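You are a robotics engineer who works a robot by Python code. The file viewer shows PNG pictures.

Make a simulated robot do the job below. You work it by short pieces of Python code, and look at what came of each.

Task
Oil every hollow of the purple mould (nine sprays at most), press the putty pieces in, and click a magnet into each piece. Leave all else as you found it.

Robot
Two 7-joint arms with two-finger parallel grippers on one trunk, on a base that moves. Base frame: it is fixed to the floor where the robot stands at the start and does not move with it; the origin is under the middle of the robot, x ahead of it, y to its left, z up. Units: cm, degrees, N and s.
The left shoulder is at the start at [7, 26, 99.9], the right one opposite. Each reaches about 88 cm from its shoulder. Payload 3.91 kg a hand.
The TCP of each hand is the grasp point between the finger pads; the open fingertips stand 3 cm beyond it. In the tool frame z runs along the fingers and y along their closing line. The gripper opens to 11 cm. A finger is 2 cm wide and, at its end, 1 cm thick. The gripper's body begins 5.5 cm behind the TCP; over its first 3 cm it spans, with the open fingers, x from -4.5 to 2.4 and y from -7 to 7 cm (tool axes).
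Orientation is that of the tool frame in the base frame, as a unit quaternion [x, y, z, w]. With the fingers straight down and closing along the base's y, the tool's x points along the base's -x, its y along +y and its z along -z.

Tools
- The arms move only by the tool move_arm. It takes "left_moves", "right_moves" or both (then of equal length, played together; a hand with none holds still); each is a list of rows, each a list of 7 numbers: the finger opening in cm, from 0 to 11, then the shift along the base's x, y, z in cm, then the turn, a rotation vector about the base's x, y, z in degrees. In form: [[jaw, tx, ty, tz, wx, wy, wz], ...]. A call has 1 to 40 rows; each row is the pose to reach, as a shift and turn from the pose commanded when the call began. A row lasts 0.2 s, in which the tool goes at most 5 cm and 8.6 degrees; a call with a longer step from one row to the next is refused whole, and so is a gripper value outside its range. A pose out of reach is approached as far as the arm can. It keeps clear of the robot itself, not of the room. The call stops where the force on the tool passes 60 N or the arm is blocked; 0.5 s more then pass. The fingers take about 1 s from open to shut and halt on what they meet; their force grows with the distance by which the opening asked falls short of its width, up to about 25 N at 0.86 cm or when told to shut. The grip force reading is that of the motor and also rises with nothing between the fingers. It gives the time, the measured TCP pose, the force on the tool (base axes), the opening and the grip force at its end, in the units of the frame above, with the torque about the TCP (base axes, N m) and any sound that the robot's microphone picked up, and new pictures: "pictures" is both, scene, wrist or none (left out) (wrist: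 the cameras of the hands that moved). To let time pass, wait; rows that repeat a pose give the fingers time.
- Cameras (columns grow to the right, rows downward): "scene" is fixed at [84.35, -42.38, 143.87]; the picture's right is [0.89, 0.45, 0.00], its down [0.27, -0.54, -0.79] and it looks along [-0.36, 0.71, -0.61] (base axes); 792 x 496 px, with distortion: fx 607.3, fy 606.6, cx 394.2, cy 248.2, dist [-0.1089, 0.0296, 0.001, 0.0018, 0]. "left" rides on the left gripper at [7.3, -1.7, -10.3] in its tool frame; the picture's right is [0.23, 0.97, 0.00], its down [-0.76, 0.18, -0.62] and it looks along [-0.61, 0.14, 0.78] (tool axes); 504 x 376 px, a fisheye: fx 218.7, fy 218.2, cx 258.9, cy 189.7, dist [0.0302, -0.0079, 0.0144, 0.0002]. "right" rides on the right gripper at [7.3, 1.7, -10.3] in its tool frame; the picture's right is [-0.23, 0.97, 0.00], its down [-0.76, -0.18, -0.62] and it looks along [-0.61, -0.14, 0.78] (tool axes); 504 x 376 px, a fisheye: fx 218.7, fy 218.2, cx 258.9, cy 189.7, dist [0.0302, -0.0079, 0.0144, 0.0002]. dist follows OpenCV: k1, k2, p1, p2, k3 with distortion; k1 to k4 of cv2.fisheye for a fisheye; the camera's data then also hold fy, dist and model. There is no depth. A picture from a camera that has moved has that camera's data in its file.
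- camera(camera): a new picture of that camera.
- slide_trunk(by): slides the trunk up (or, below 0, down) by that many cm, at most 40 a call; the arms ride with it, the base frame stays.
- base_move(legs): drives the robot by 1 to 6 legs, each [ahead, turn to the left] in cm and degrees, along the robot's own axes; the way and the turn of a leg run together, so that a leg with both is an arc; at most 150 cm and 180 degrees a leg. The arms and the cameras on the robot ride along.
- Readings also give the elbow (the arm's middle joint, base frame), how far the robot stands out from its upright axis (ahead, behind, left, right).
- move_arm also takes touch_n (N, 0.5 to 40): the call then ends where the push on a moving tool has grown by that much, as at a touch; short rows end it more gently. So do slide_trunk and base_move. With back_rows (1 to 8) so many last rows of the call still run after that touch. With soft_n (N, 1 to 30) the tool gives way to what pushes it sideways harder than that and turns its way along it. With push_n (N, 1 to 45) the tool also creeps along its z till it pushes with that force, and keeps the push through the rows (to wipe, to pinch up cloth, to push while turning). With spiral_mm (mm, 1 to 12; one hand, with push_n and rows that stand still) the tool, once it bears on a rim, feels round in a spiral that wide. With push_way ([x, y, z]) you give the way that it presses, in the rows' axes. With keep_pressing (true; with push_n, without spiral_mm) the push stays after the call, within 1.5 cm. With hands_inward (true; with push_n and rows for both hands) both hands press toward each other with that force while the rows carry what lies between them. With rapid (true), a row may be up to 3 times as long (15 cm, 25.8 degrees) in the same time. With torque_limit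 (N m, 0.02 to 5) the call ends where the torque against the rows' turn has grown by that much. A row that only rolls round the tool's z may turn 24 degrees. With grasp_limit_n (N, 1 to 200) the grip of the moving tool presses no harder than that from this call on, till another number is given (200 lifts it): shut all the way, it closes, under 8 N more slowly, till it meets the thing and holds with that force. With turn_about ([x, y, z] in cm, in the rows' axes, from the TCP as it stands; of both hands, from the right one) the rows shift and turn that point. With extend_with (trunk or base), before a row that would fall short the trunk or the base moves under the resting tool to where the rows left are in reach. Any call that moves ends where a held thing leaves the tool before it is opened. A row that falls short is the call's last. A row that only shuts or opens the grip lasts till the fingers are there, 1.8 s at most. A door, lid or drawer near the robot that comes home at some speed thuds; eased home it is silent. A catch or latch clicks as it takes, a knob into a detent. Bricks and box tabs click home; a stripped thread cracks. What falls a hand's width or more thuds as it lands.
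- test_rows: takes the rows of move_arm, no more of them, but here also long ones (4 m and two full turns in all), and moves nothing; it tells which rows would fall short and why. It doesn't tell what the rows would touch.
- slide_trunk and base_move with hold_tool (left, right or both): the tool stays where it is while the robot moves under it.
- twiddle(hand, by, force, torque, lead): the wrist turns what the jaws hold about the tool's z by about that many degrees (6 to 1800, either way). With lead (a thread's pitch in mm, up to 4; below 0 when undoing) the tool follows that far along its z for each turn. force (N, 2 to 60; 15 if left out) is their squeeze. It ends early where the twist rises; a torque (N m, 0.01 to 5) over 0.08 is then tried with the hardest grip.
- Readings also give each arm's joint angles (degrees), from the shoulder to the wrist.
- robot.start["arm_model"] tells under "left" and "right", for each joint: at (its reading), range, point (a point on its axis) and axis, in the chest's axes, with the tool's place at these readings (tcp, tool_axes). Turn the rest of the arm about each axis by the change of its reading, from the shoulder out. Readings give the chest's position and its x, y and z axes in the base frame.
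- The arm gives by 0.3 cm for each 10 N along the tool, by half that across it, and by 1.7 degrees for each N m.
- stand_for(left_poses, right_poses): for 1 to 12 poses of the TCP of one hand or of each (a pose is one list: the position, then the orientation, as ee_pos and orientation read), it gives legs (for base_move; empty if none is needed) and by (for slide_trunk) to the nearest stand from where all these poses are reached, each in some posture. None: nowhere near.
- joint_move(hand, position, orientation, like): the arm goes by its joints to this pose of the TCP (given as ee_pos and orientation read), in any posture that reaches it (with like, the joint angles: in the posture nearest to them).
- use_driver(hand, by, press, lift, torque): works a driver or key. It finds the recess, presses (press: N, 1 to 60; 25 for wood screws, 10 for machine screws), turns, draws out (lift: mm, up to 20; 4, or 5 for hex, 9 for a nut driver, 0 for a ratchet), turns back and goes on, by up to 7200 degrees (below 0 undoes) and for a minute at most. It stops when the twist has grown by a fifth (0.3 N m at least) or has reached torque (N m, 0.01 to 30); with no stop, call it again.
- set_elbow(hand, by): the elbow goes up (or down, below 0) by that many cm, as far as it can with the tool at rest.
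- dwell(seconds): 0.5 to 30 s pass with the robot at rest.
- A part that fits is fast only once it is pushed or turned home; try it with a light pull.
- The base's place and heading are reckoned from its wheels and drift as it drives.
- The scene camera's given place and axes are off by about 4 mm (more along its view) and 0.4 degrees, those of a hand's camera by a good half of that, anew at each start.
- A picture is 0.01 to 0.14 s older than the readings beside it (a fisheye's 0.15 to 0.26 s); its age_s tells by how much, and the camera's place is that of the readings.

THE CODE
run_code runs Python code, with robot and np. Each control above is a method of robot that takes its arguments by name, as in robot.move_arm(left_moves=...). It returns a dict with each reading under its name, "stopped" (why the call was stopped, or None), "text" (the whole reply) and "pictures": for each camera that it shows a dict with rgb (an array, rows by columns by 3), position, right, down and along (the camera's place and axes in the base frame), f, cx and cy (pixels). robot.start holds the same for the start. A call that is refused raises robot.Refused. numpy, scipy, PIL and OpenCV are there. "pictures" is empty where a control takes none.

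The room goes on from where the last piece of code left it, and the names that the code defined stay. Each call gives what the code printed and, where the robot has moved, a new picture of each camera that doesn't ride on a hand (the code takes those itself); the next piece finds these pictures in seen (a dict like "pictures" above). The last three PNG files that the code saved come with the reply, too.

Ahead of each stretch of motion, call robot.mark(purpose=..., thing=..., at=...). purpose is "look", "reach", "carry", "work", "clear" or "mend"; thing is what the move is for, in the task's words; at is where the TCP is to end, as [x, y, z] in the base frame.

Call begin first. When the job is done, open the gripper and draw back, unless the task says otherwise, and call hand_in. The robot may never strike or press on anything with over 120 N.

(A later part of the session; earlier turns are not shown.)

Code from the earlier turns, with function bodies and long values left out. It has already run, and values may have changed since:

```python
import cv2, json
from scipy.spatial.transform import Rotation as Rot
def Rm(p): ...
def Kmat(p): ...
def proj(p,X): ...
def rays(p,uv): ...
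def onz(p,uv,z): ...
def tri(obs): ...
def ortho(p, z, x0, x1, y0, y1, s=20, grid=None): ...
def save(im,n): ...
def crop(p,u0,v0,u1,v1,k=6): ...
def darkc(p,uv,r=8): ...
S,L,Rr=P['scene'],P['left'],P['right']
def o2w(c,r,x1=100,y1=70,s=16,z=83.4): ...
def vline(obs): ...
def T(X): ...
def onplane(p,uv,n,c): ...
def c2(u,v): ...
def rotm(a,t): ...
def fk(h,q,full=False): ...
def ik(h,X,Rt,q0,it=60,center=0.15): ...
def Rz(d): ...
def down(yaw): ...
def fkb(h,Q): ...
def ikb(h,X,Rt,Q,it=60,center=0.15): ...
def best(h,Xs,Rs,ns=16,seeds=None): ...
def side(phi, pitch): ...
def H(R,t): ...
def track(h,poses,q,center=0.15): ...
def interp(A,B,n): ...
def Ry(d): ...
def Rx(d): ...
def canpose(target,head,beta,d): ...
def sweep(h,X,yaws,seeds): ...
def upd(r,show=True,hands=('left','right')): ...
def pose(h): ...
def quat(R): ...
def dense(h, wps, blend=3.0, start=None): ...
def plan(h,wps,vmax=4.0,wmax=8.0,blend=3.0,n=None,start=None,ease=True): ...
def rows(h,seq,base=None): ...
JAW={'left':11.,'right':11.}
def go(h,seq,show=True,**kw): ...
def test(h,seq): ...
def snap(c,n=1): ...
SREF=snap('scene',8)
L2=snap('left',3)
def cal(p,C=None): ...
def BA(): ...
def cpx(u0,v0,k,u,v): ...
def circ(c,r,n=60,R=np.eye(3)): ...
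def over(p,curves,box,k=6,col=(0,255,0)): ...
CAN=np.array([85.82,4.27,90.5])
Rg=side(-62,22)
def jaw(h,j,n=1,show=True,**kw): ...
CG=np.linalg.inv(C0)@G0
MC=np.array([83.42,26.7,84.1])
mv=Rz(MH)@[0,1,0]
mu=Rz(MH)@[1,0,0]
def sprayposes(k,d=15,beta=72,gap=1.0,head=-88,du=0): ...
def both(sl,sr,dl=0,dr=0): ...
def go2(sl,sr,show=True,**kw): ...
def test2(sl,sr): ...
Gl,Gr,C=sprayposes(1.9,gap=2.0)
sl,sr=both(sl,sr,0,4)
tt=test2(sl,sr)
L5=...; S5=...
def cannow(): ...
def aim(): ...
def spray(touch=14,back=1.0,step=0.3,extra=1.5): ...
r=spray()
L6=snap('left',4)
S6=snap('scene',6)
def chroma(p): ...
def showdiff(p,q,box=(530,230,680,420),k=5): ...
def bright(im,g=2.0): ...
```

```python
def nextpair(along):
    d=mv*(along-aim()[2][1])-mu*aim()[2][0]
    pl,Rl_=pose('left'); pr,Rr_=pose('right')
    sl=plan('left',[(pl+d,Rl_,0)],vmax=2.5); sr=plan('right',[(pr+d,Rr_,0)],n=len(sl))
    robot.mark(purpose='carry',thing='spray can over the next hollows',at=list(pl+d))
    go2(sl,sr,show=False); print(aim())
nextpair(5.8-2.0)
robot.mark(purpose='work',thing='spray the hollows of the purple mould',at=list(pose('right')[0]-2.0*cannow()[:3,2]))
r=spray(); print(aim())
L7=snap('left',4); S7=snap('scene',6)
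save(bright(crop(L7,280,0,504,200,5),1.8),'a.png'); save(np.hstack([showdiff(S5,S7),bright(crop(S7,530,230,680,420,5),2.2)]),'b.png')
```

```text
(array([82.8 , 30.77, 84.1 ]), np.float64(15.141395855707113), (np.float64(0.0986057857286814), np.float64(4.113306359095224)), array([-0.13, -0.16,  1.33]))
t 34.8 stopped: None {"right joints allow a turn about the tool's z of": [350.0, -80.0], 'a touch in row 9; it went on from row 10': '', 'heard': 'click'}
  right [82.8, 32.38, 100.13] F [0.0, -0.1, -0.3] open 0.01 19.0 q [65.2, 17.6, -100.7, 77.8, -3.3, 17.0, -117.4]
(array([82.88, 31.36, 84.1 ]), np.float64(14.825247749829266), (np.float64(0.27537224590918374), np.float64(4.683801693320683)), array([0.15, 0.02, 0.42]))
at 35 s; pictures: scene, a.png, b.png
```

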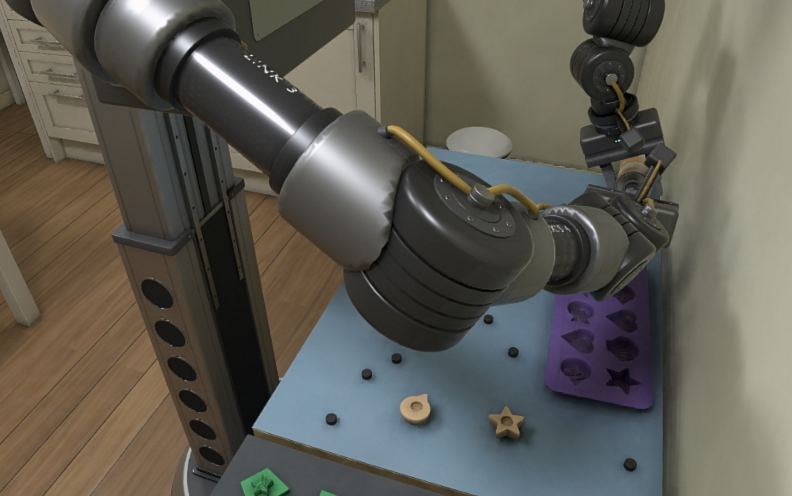

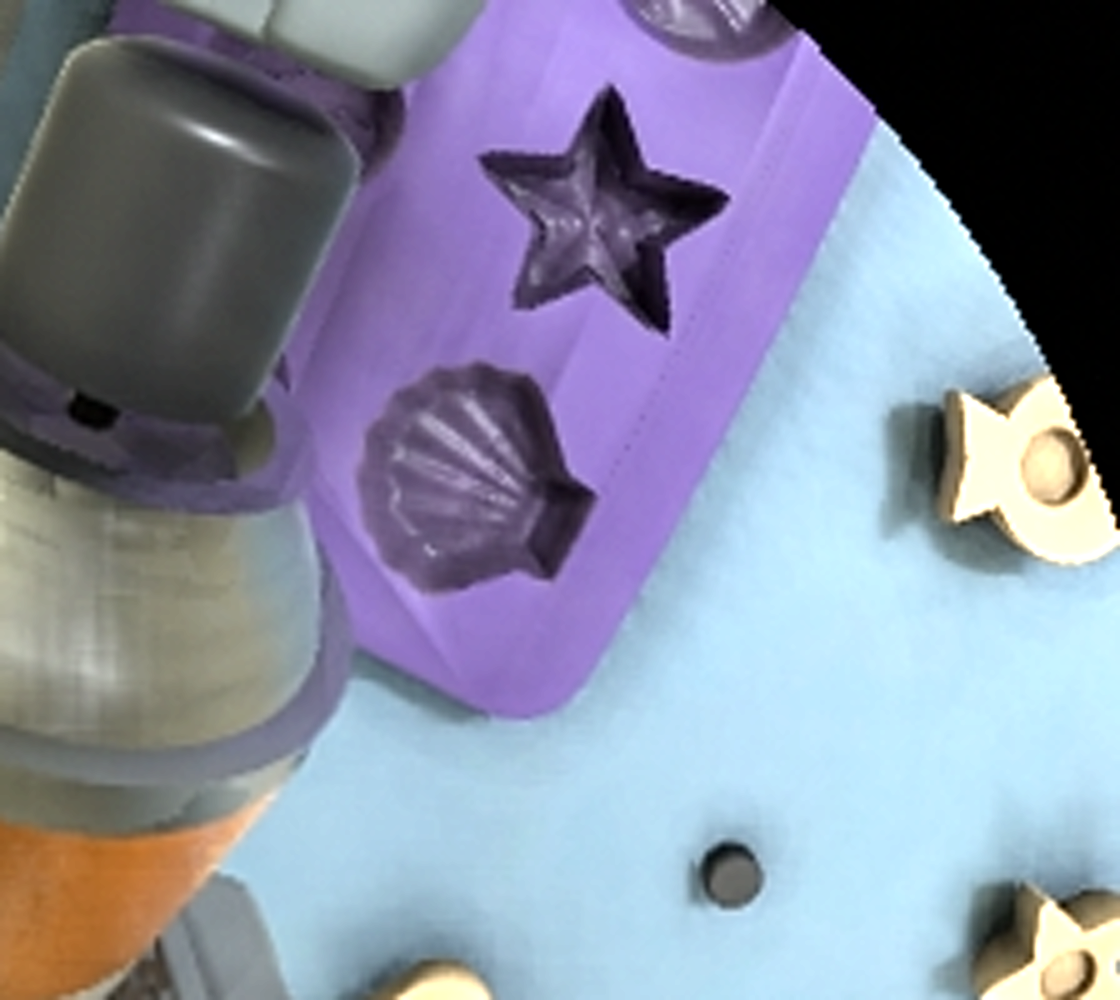

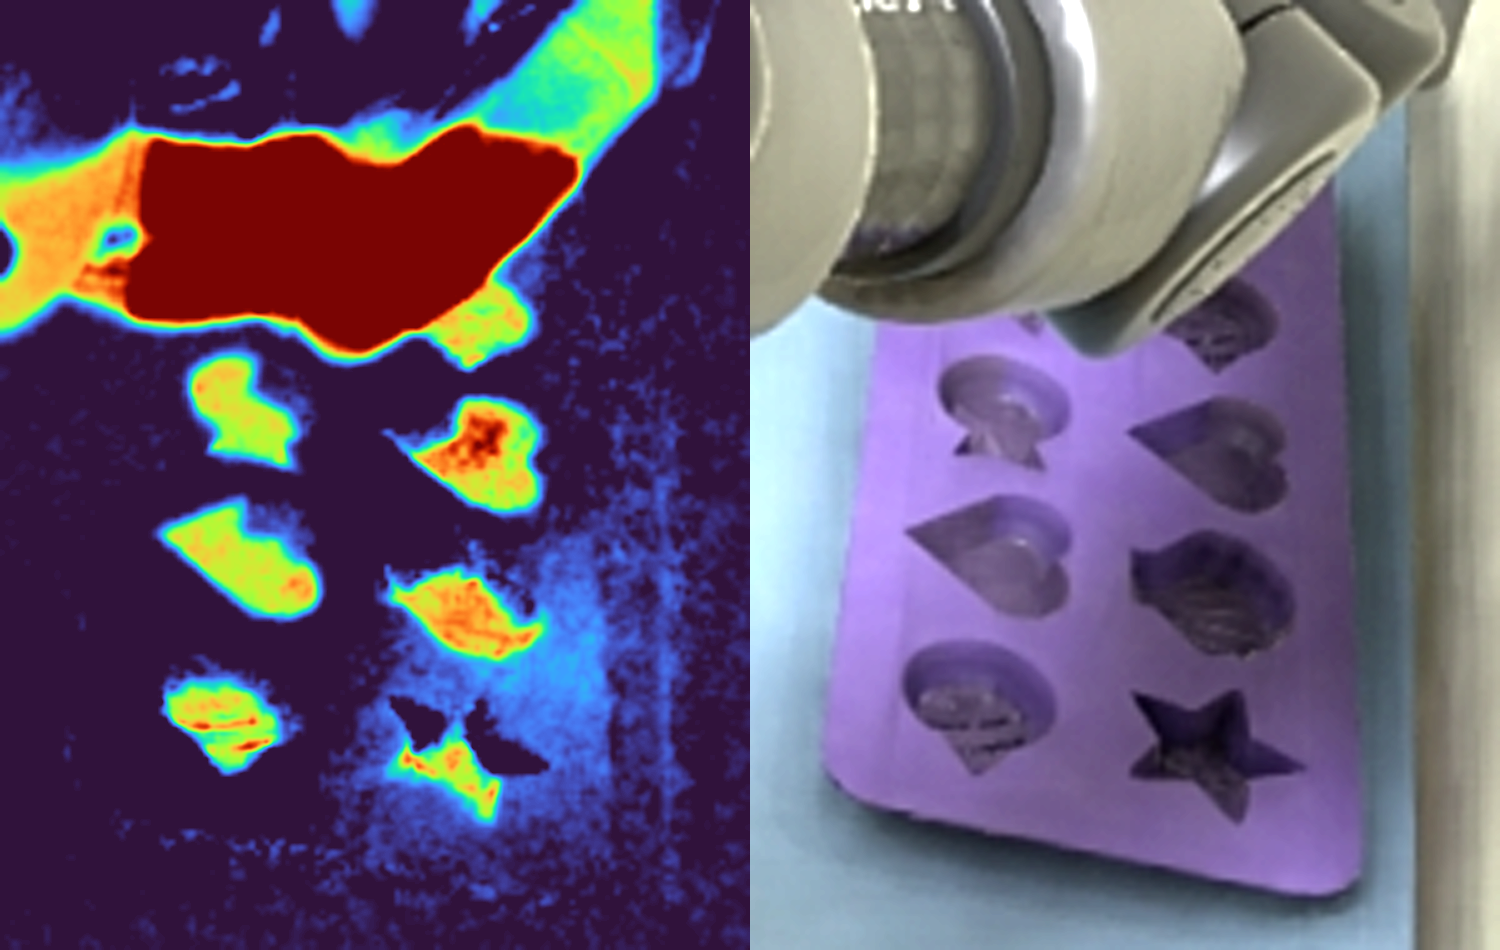

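```python
def nextpair(along):
    Gl,Gr,C=sprayposes(along/5.8,gap=1.2)
    sl=plan('left',[(Gl[0],Gl[1],0)],vmax=2.5); sr=plan('right',[(Gr[0],Gr[1],0)],n=len(sl))
    robot.mark(purpose='carry',thing='spray can over the next hollows',at=list(Gl[0]))
    go2(sl,sr,show=False); print(aim())
nextpair(-3.0)
robot.mark(purpose='work',thing='spray the hollows of the purple mould',at=list(pose('right')[0]-2.0*cannow()[:3,2]))
r=spray(); print(aim())
L8=snap('left',4); S8=snap('scene',6)
save(bright(crop(L8,280,0,504,200,5),1.8),'a.png'); save(np.hstack([showdiff(S5,S8),bright(crop(S8,530,230,680,420,5),2.2)]),'b.png')
```

```text
(array([83.92, 23.94, 84.1 ]), np.float64(14.862051136936794), (np.float64(0.012572887752146445), np.float64(-2.8020137135329404)), array([ 0.05, -0.05,  1.16]))
t 39.2 stopped: None {"right joints allow a turn about the tool's z of": [330.0, -80.0], 'heard': 'click'}
  right [83.97, 24.56, 100.58] F [-0.1, 0.3, 0.9] open 0.01 19.9 q [66.3, 27.6, -101.1, 83.5, -3.9, 21.0, -118.9]
(array([83.87, 23.84, 84.1 ]), np.float64(14.98816676387321), (np.float64(-0.05313211599012954), np.float64(-2.890742094414989)), array([0.01, 0.04, 0.91]))
at 39 s; pictures: scene, a.png, b.png
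```

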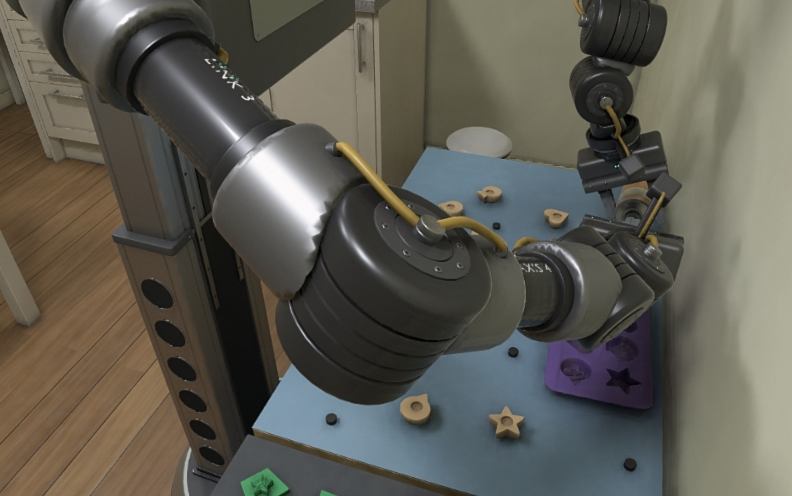

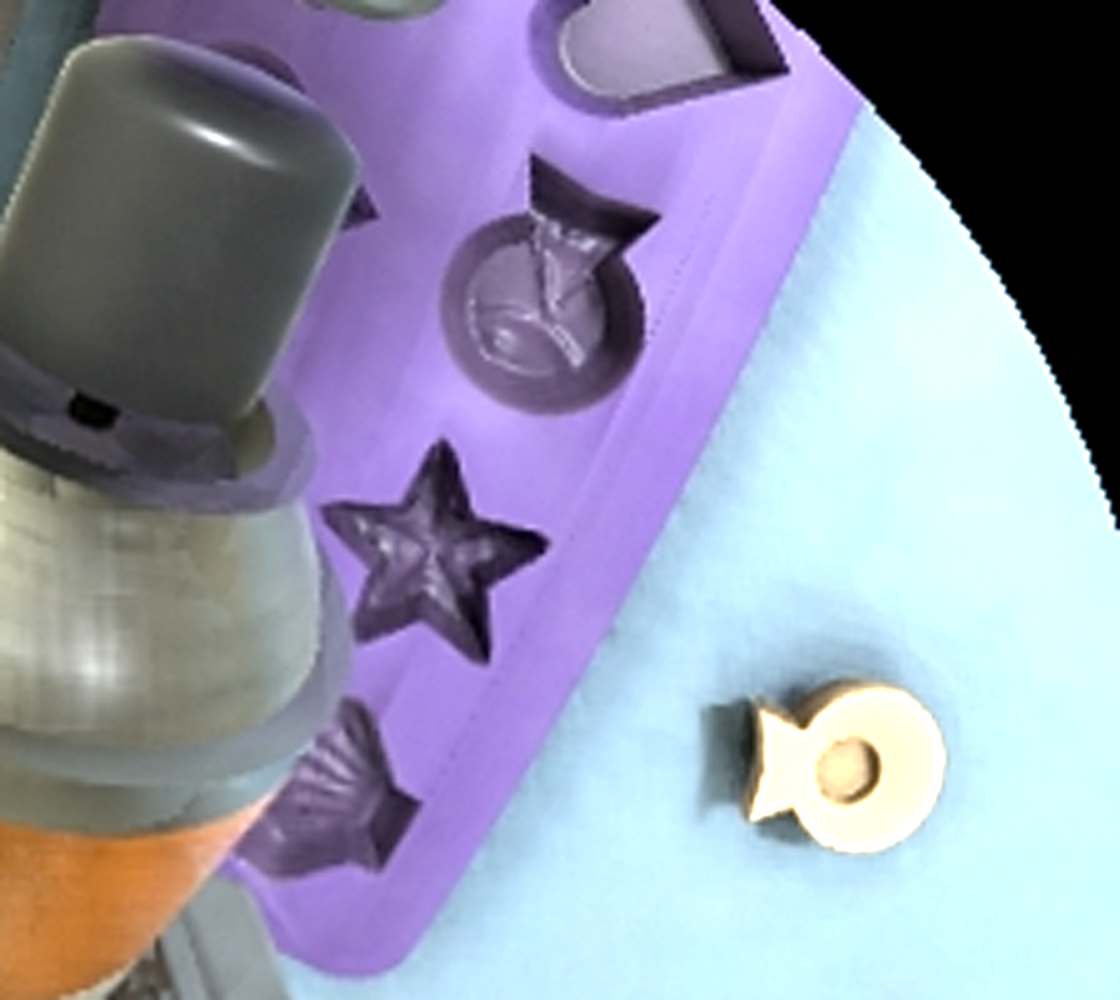

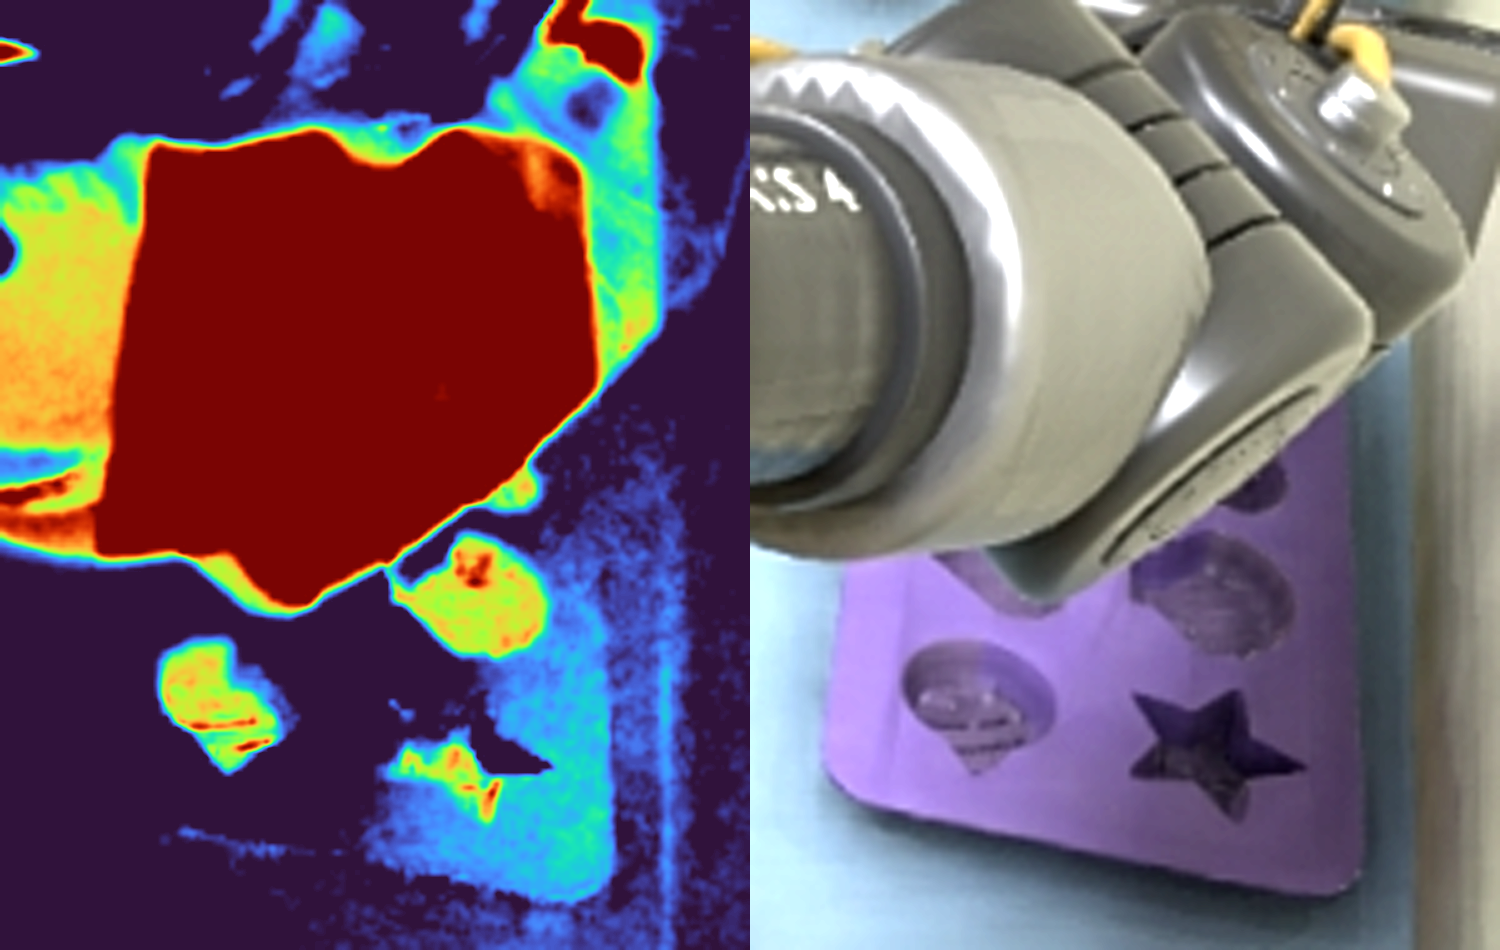

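```python
nextpair(-5.8-3.0)
robot.mark(purpose='work',thing='spray the hollows of the purple mould',at=list(pose('right')[0]-2.0*cannow()[:3,2]))
r=spray(); print(aim())
L9=snap('left',4)
nextpair(-11.6-2.6)
robot.mark(purpose='work',thing='spray the hollows of the purple mould',at=list(pose('right')[0]-2.0*cannow()[:3,2]))
r=spray(); print(aim())
L10=snap('left',4); R10=snap('right',4)
save(bright(crop(L9,280,0,504,220,5),1.6),'a.png'); save(bright(crop(L10,280,0,504,220,5),1.6),'b.png'); save(bright(crop(R10,100,80,400,280,4),1.6),'c.png')
```

```text
(array([85.01, 18.14, 84.1 ]), np.float64(14.838445822522374), (np.float64(0.0782804714271064), np.float64(-8.706198942294712)), array([-0.04,  0.12,  1.09]))
t 43.4 stopped: None {"right joints allow a turn about the tool's z of": [330.0, -70.0], 'a touch in row 9; it went on from row 10': '', 'heard': 'click'}
  right [84.65, 19.74, 100.25] F [0.0, -0.9, -0.7] open 0.01 20.0 q [65.9, 33.0, -101.2, 83.9, -3.8, 25.9, -120.3]
(array([85.13, 18.67, 84.1 ]), np.float64(14.676134317495078), (np.float64(0.2911666732163572), np.float64(-8.207436527740553)), array([-0.13, -0.37,  0.45]))
(array([86.09, 12.93, 84.1 ]), np.float64(14.926343375665423), (np.float64(0.23654215626550612), np.float64(-14.027513808955561)), array([-0.13, -0.11,  1.47]))
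t 48.4 stopped: None {"right joints allow a turn about the tool's z of": [330.0, -70.0], 'a touch in row 9; it went on from row 10': '', 'heard': 'click'}
  right [86.0, 14.44, 100.34] F [0.6, 0.3, 0.6] open 0.01 19.4 q [66.1, 38.0, -101.3, 82.6, -4.5, 32.1, -121.7]
(array([86.25, 13.57, 84.1 ]), np.float64(14.598789736988378), (np.float64(0.5061859721821289), np.float64(-13.420075535423203)), array([-0.24, -0.18,  0.57]))
at 48 s; pictures: scene, a.png, b.png, c.png
```

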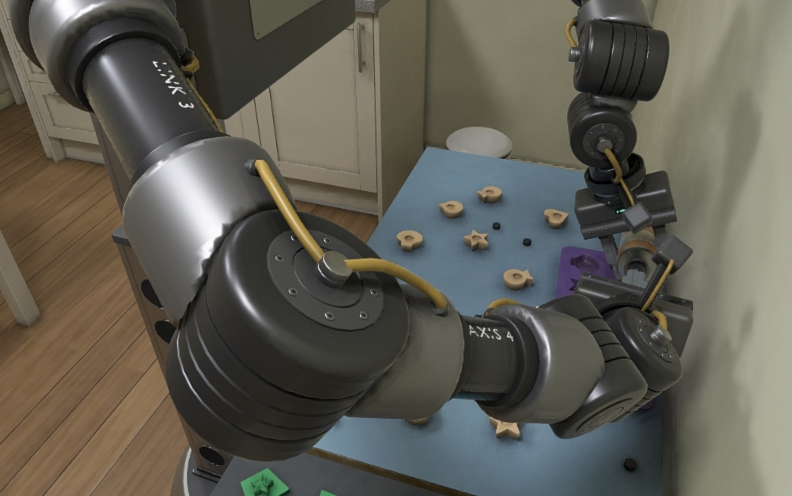

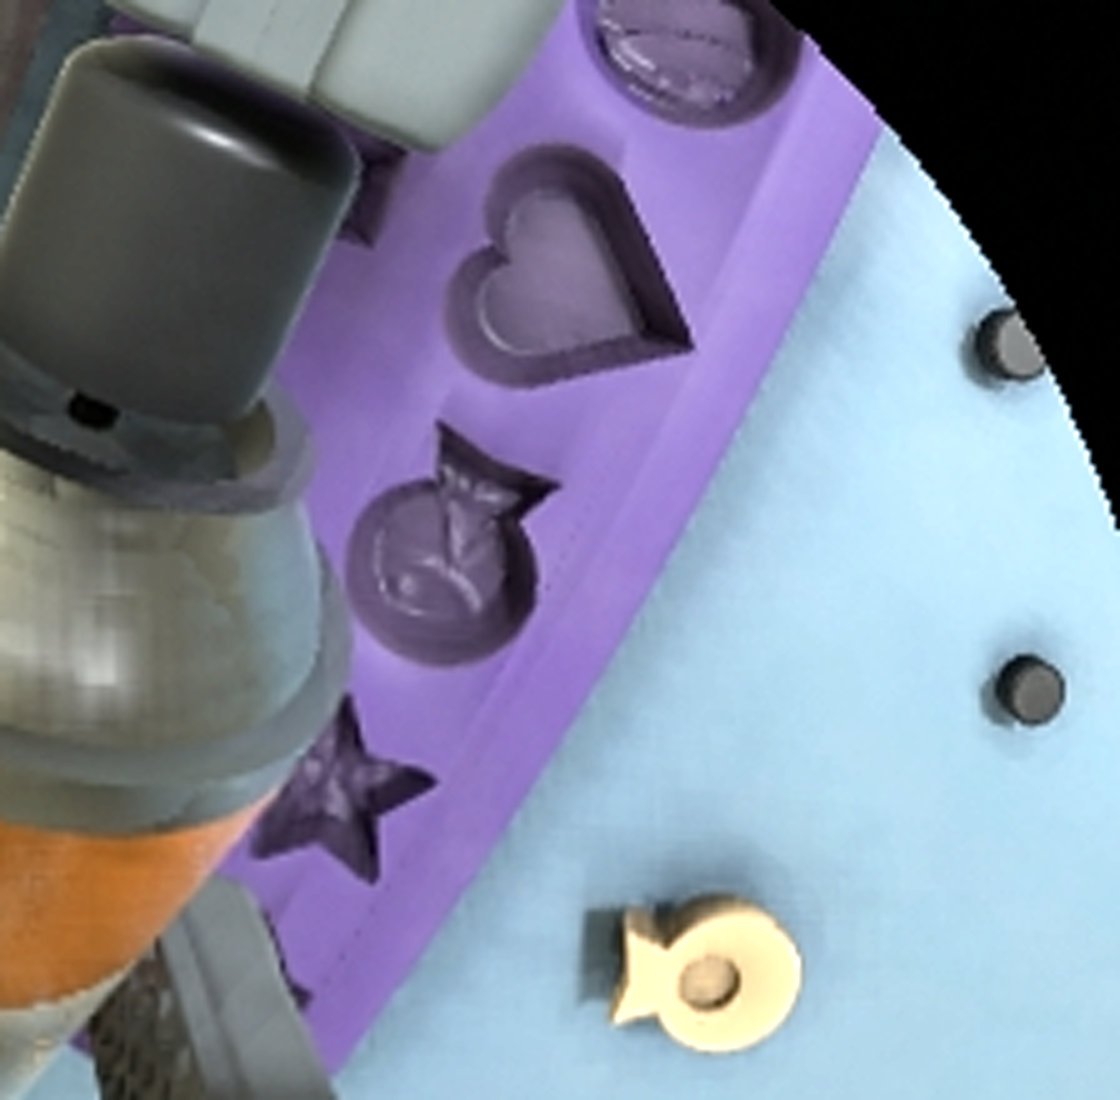

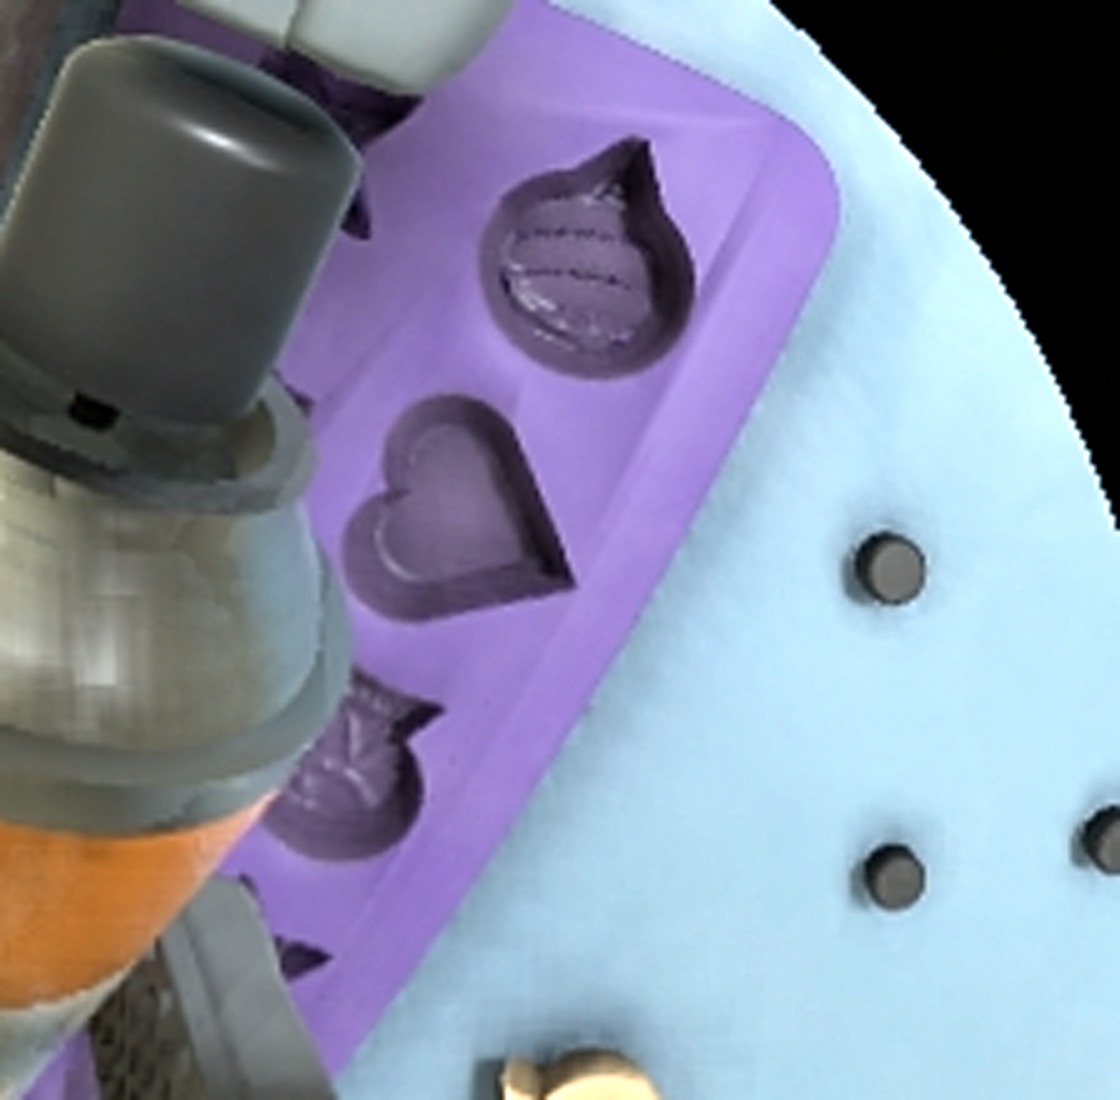

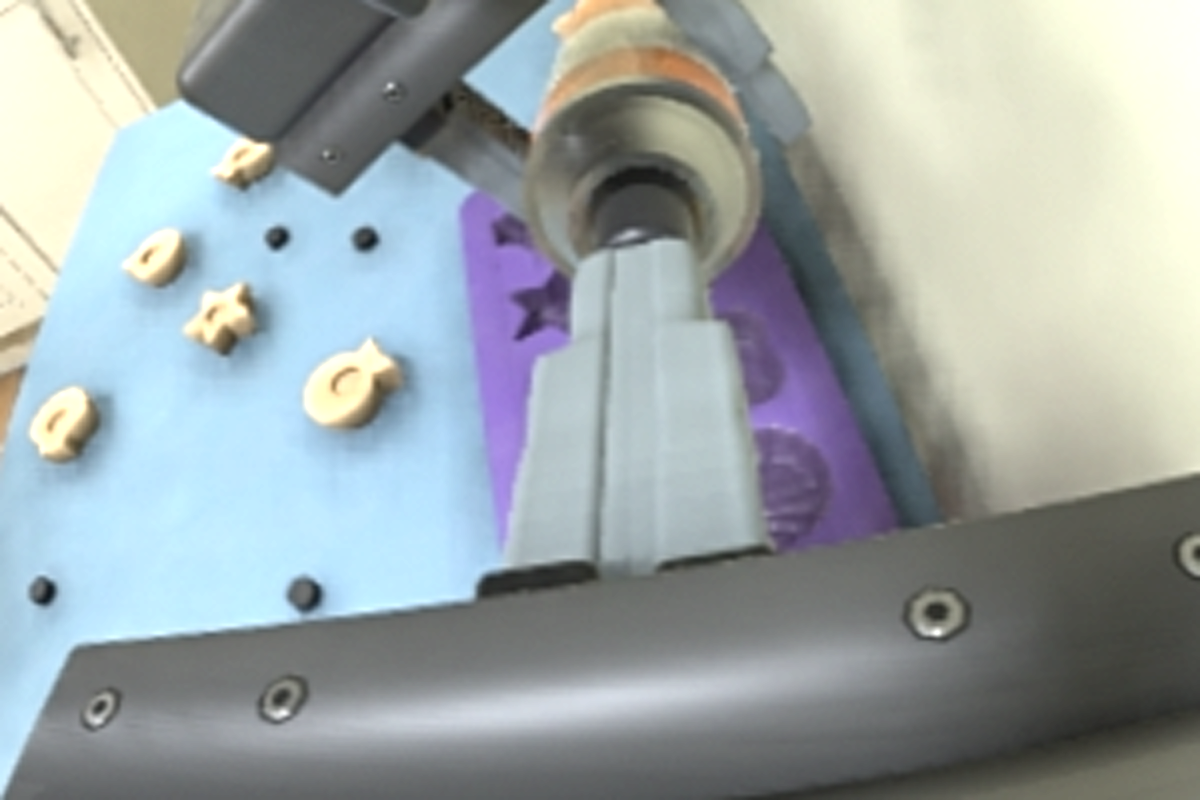

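```python
def patch(p,c,z,half=3.2,s=40,g=1.0):
    im=ortho(cal(p),z,c[0]-half,c[0]+half,c[1]-half,c[1]+half,s=s)
    return bright(im,g)
HOL={}
for i,(nf,nn) in enumerate([('fish','shell'),('berry','star'),('heart','fish'),('shell','heart'),('star','berry')]):
    k=2-i
    HOL['f_'+nf]=MC+mv*5.75*k+mu*2.88; HOL['n_'+nn]=MC+mv*5.75*k-mu*2.88
Sc=cal(SREF)
PC={k:onz(Sc,proj(S,o2w(*uv))[0],84.05)[0] for k,uv in dict(fishA=(288,690),berryA=(418,764),shellA=(609,805),starA=(527,644),heartA=(322,476),fishB=(632,495),shellB=(907,678),berryB=(1105,551),starB=(1060,380),heartB=(200,313)).items()}
print(PC)
r1=np.hstack([patch(L7,HOL['n_shell'],84.1,g=1.6),patch(L8,HOL['n_star'],84.1,g=1.6),patch(L9,HOL['n_fish'],84.1,g=1.6),patch(L10,HOL['n_heart'],84.1,g=1.6),patch(L10,HOL['n_berry'],84.1,g=1.6)])
r2=np.hstack([patch(L,PC['shellA'],84.05),patch(L2,PC['starB'],84.05),patch(L8,PC['fishB'],84.05),patch(L5,PC['heartA'],84.05),patch(L,PC['berryA'],84.05)])
r3=np.hstack([patch(SREF,PC[k],84.05) for k in ['shellB','starB','fishB','heartA','berryB']])
r4=np.hstack([patch(SREF,PC[k],84.05) for k in ['shellA','starA','fishA','heartB','berryA']])
save(np.vstack([r1,r2,r3,r4]),'a.png')
```

```text
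{'fishA': array([57.86, 51.06, 84.05]), 'berryA': array([53.3 , 43.11, 84.05]), 'shellA': array([50.77, 31.39, 84.05]), 'starA': array([60.71, 36.4 , 84.05]), 'heartA': array([71.06, 48.93, 84.05]), 'fishB': array([69.92, 29.94, 84.05]), 'shellB': array([58.63, 13.06, 84.05]), 'berryB': array([66.5 ,  0.87, 84.05]), 'starB': array([77.06,  3.63, 84.05]), 'heartB': array([81.07, 56.35, 84.05])}
Traceback (most recent call last):
  File "code24", line 16, in <module>
    save(np.vstack([r1,r2,r3,r4]),'a.png')
         ~~~~~~~~~^^^^^^^^^^^^^^^
ValueError: all the input array dimensions except for the concatenation axis must match exactly, but along dimension 1, the array at index 0 has size 1277 and the array at index 1 has size 1280
at 48 s; pictures: none, as the robot has not moved
```

```python
def patch(p,c,z,half=3.2,s=40,g=1.0):
    im=ortho(cal(p),z,c[0]-half-1e-6,c[0]+half,c[1]-half-1e-6,c[1]+half,s=s)
    return bright(im,g)
r1=np.hstack([patch(L7,HOL['n_shell'],84.1,g=1.6),patch(L8,HOL['n_star'],84.1,g=1.6),patch(L9,HOL['n_fish'],84.1,g=1.6),patch(L10,HOL['n_heart'],84.1,g=1.6),patch(L10,HOL['n_berry'],84.1,g=1.6)])
r2=np.hstack([patch(L,PC['shellA'],84.05),patch(L2,PC['starB'],84.05),patch(L8,PC['fishB'],84.05),patch(L5,PC['heartA'],84.05),patch(L,PC['berryA'],84.05)])
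r3=np.hstack([patch(SREF,PC[k],84.05) for k in ['shellB','starB','fishB','heartA','berryB']])
r4=np.hstack([patch(SREF,PC[k],84.05) for k in ['shellA','starA','fishA','heartB','berryA']])
save(np.vstack([r1,r2,r3,r4]),'a.png')
```

```text
at 48 s; pictures: a.png
```

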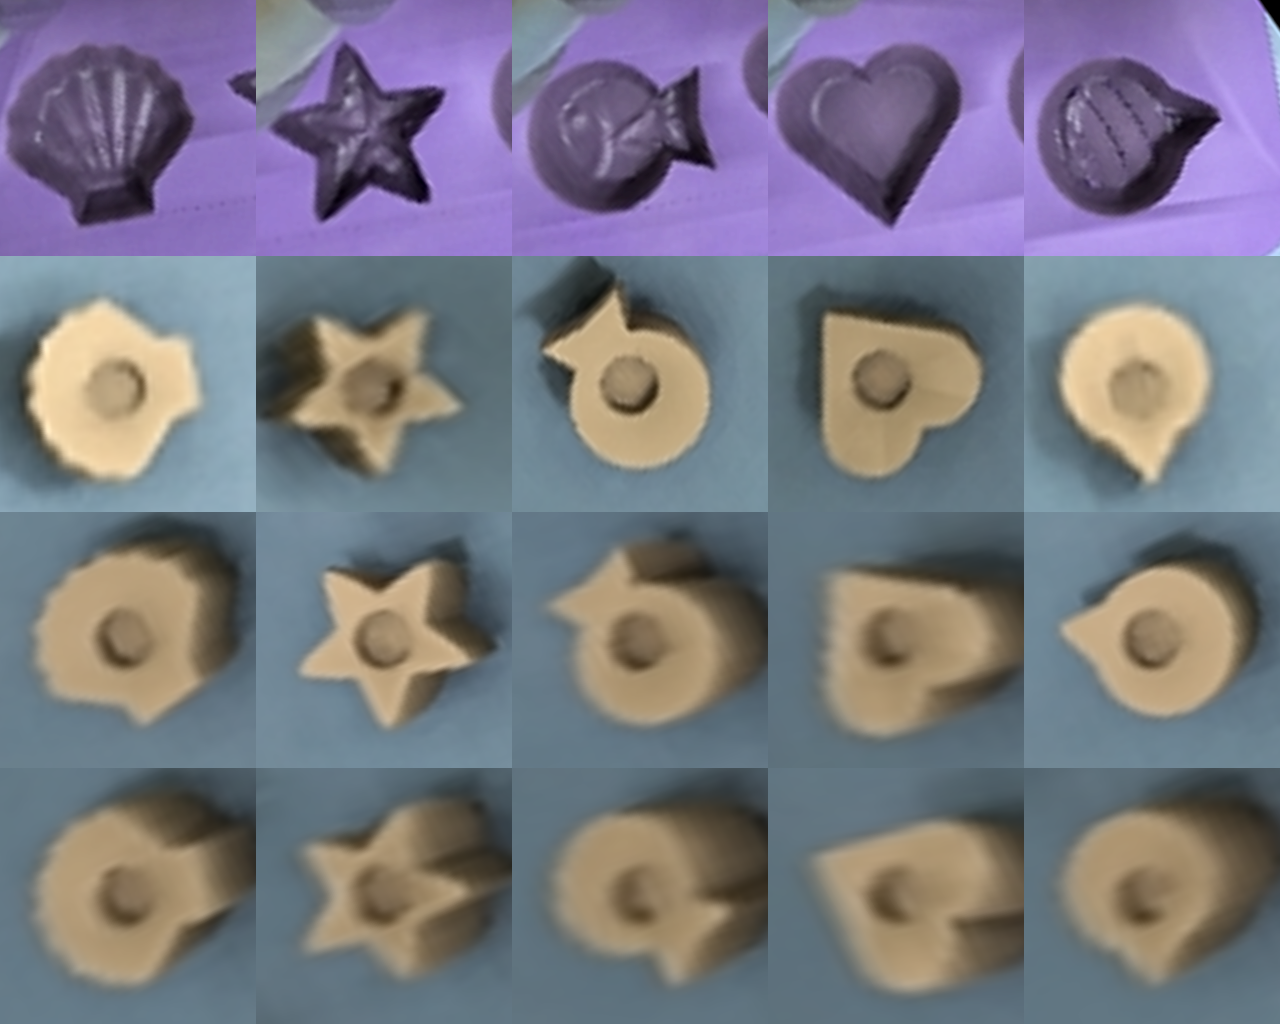

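```python
pr,Rr_=pose('right')
hov=np.array([58.63,13.06,91.5])
sr=plan('right',[(pr-5*Rr_[:,2]+[-1,0,0.5],Rr_,0),(hov+[4,-2,6],down(312),5.),(hov,down(318),6.6)],blend=5)
park=np.array([80,47,99.])
sl=plan('left',[(park,Rg,0)],vmax=3)
sl,sr=both(sl,sr,1,0)
print(len(sl),test2(sl,sr))
for (p,R,j) in sl:
    Cc=H(R,p)@np.linalg.inv(CG); bb=Cc[:3,3]-16.4*Cc[:3,2]; print(np.round(bb[2],1),T(bb)[0],end=' | ')
```

```text
15 every row is in reach
93.9 89.21 | 93.6 89.06 | 92.9 88.75 | 92.3 88.43 | 91.7 88.1 | 91.3 87.76 | 90.9 87.41 | 90.7 87.04 | 90.6 86.67 | 90.6 86.29 | 90.7 85.91 | 90.8 85.78 | 90.8 85.78 | 90.8 85.78 | 90.8 85.78 |
at 48 s; pictures: scene
```

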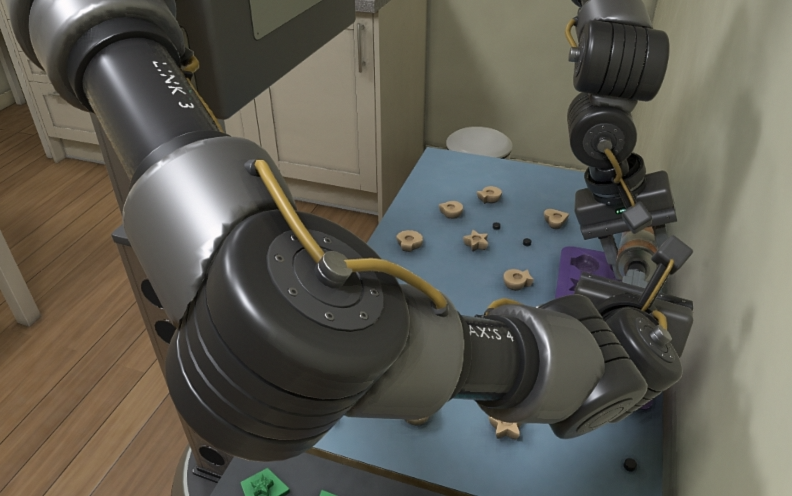

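```python
robot.mark(purpose='reach',thing='shell putty piece',at=list(hov))
go2(sl,sr)
R11=snap('right',4); S11=snap('scene',8); L11=snap('left',3)
save(crop(R11,0,0,504,376,2),'a.png'); save(np.hstack([showdiff(SREF,S11),bright(crop(S11,530,230,680,420,5),1.6)]),'b.png')
```

```text
t 52.1 stopped: None {"left joints allow a turn about the tool's z of": [50.0, -320.0], "right joints allow a turn about the tool's z of": [270.0, -70.0]}
  left [79.9, 46.94, 99.1] F [0.3, 0.5, -2.0] open 4.94 25.3 q [57.5, 55.5, -91.0, 92.0, -8.1, 24.7, -124.7]
  right [58.73, 13.03, 91.46] F [-0.1, -0.5, -0.6] open 6.58 0.0 q [83.9, -1.8, -127.3, 124.2, -61.4, -25.3, -98.6]
at 52 s; pictures: scene, a.png, b.png
```

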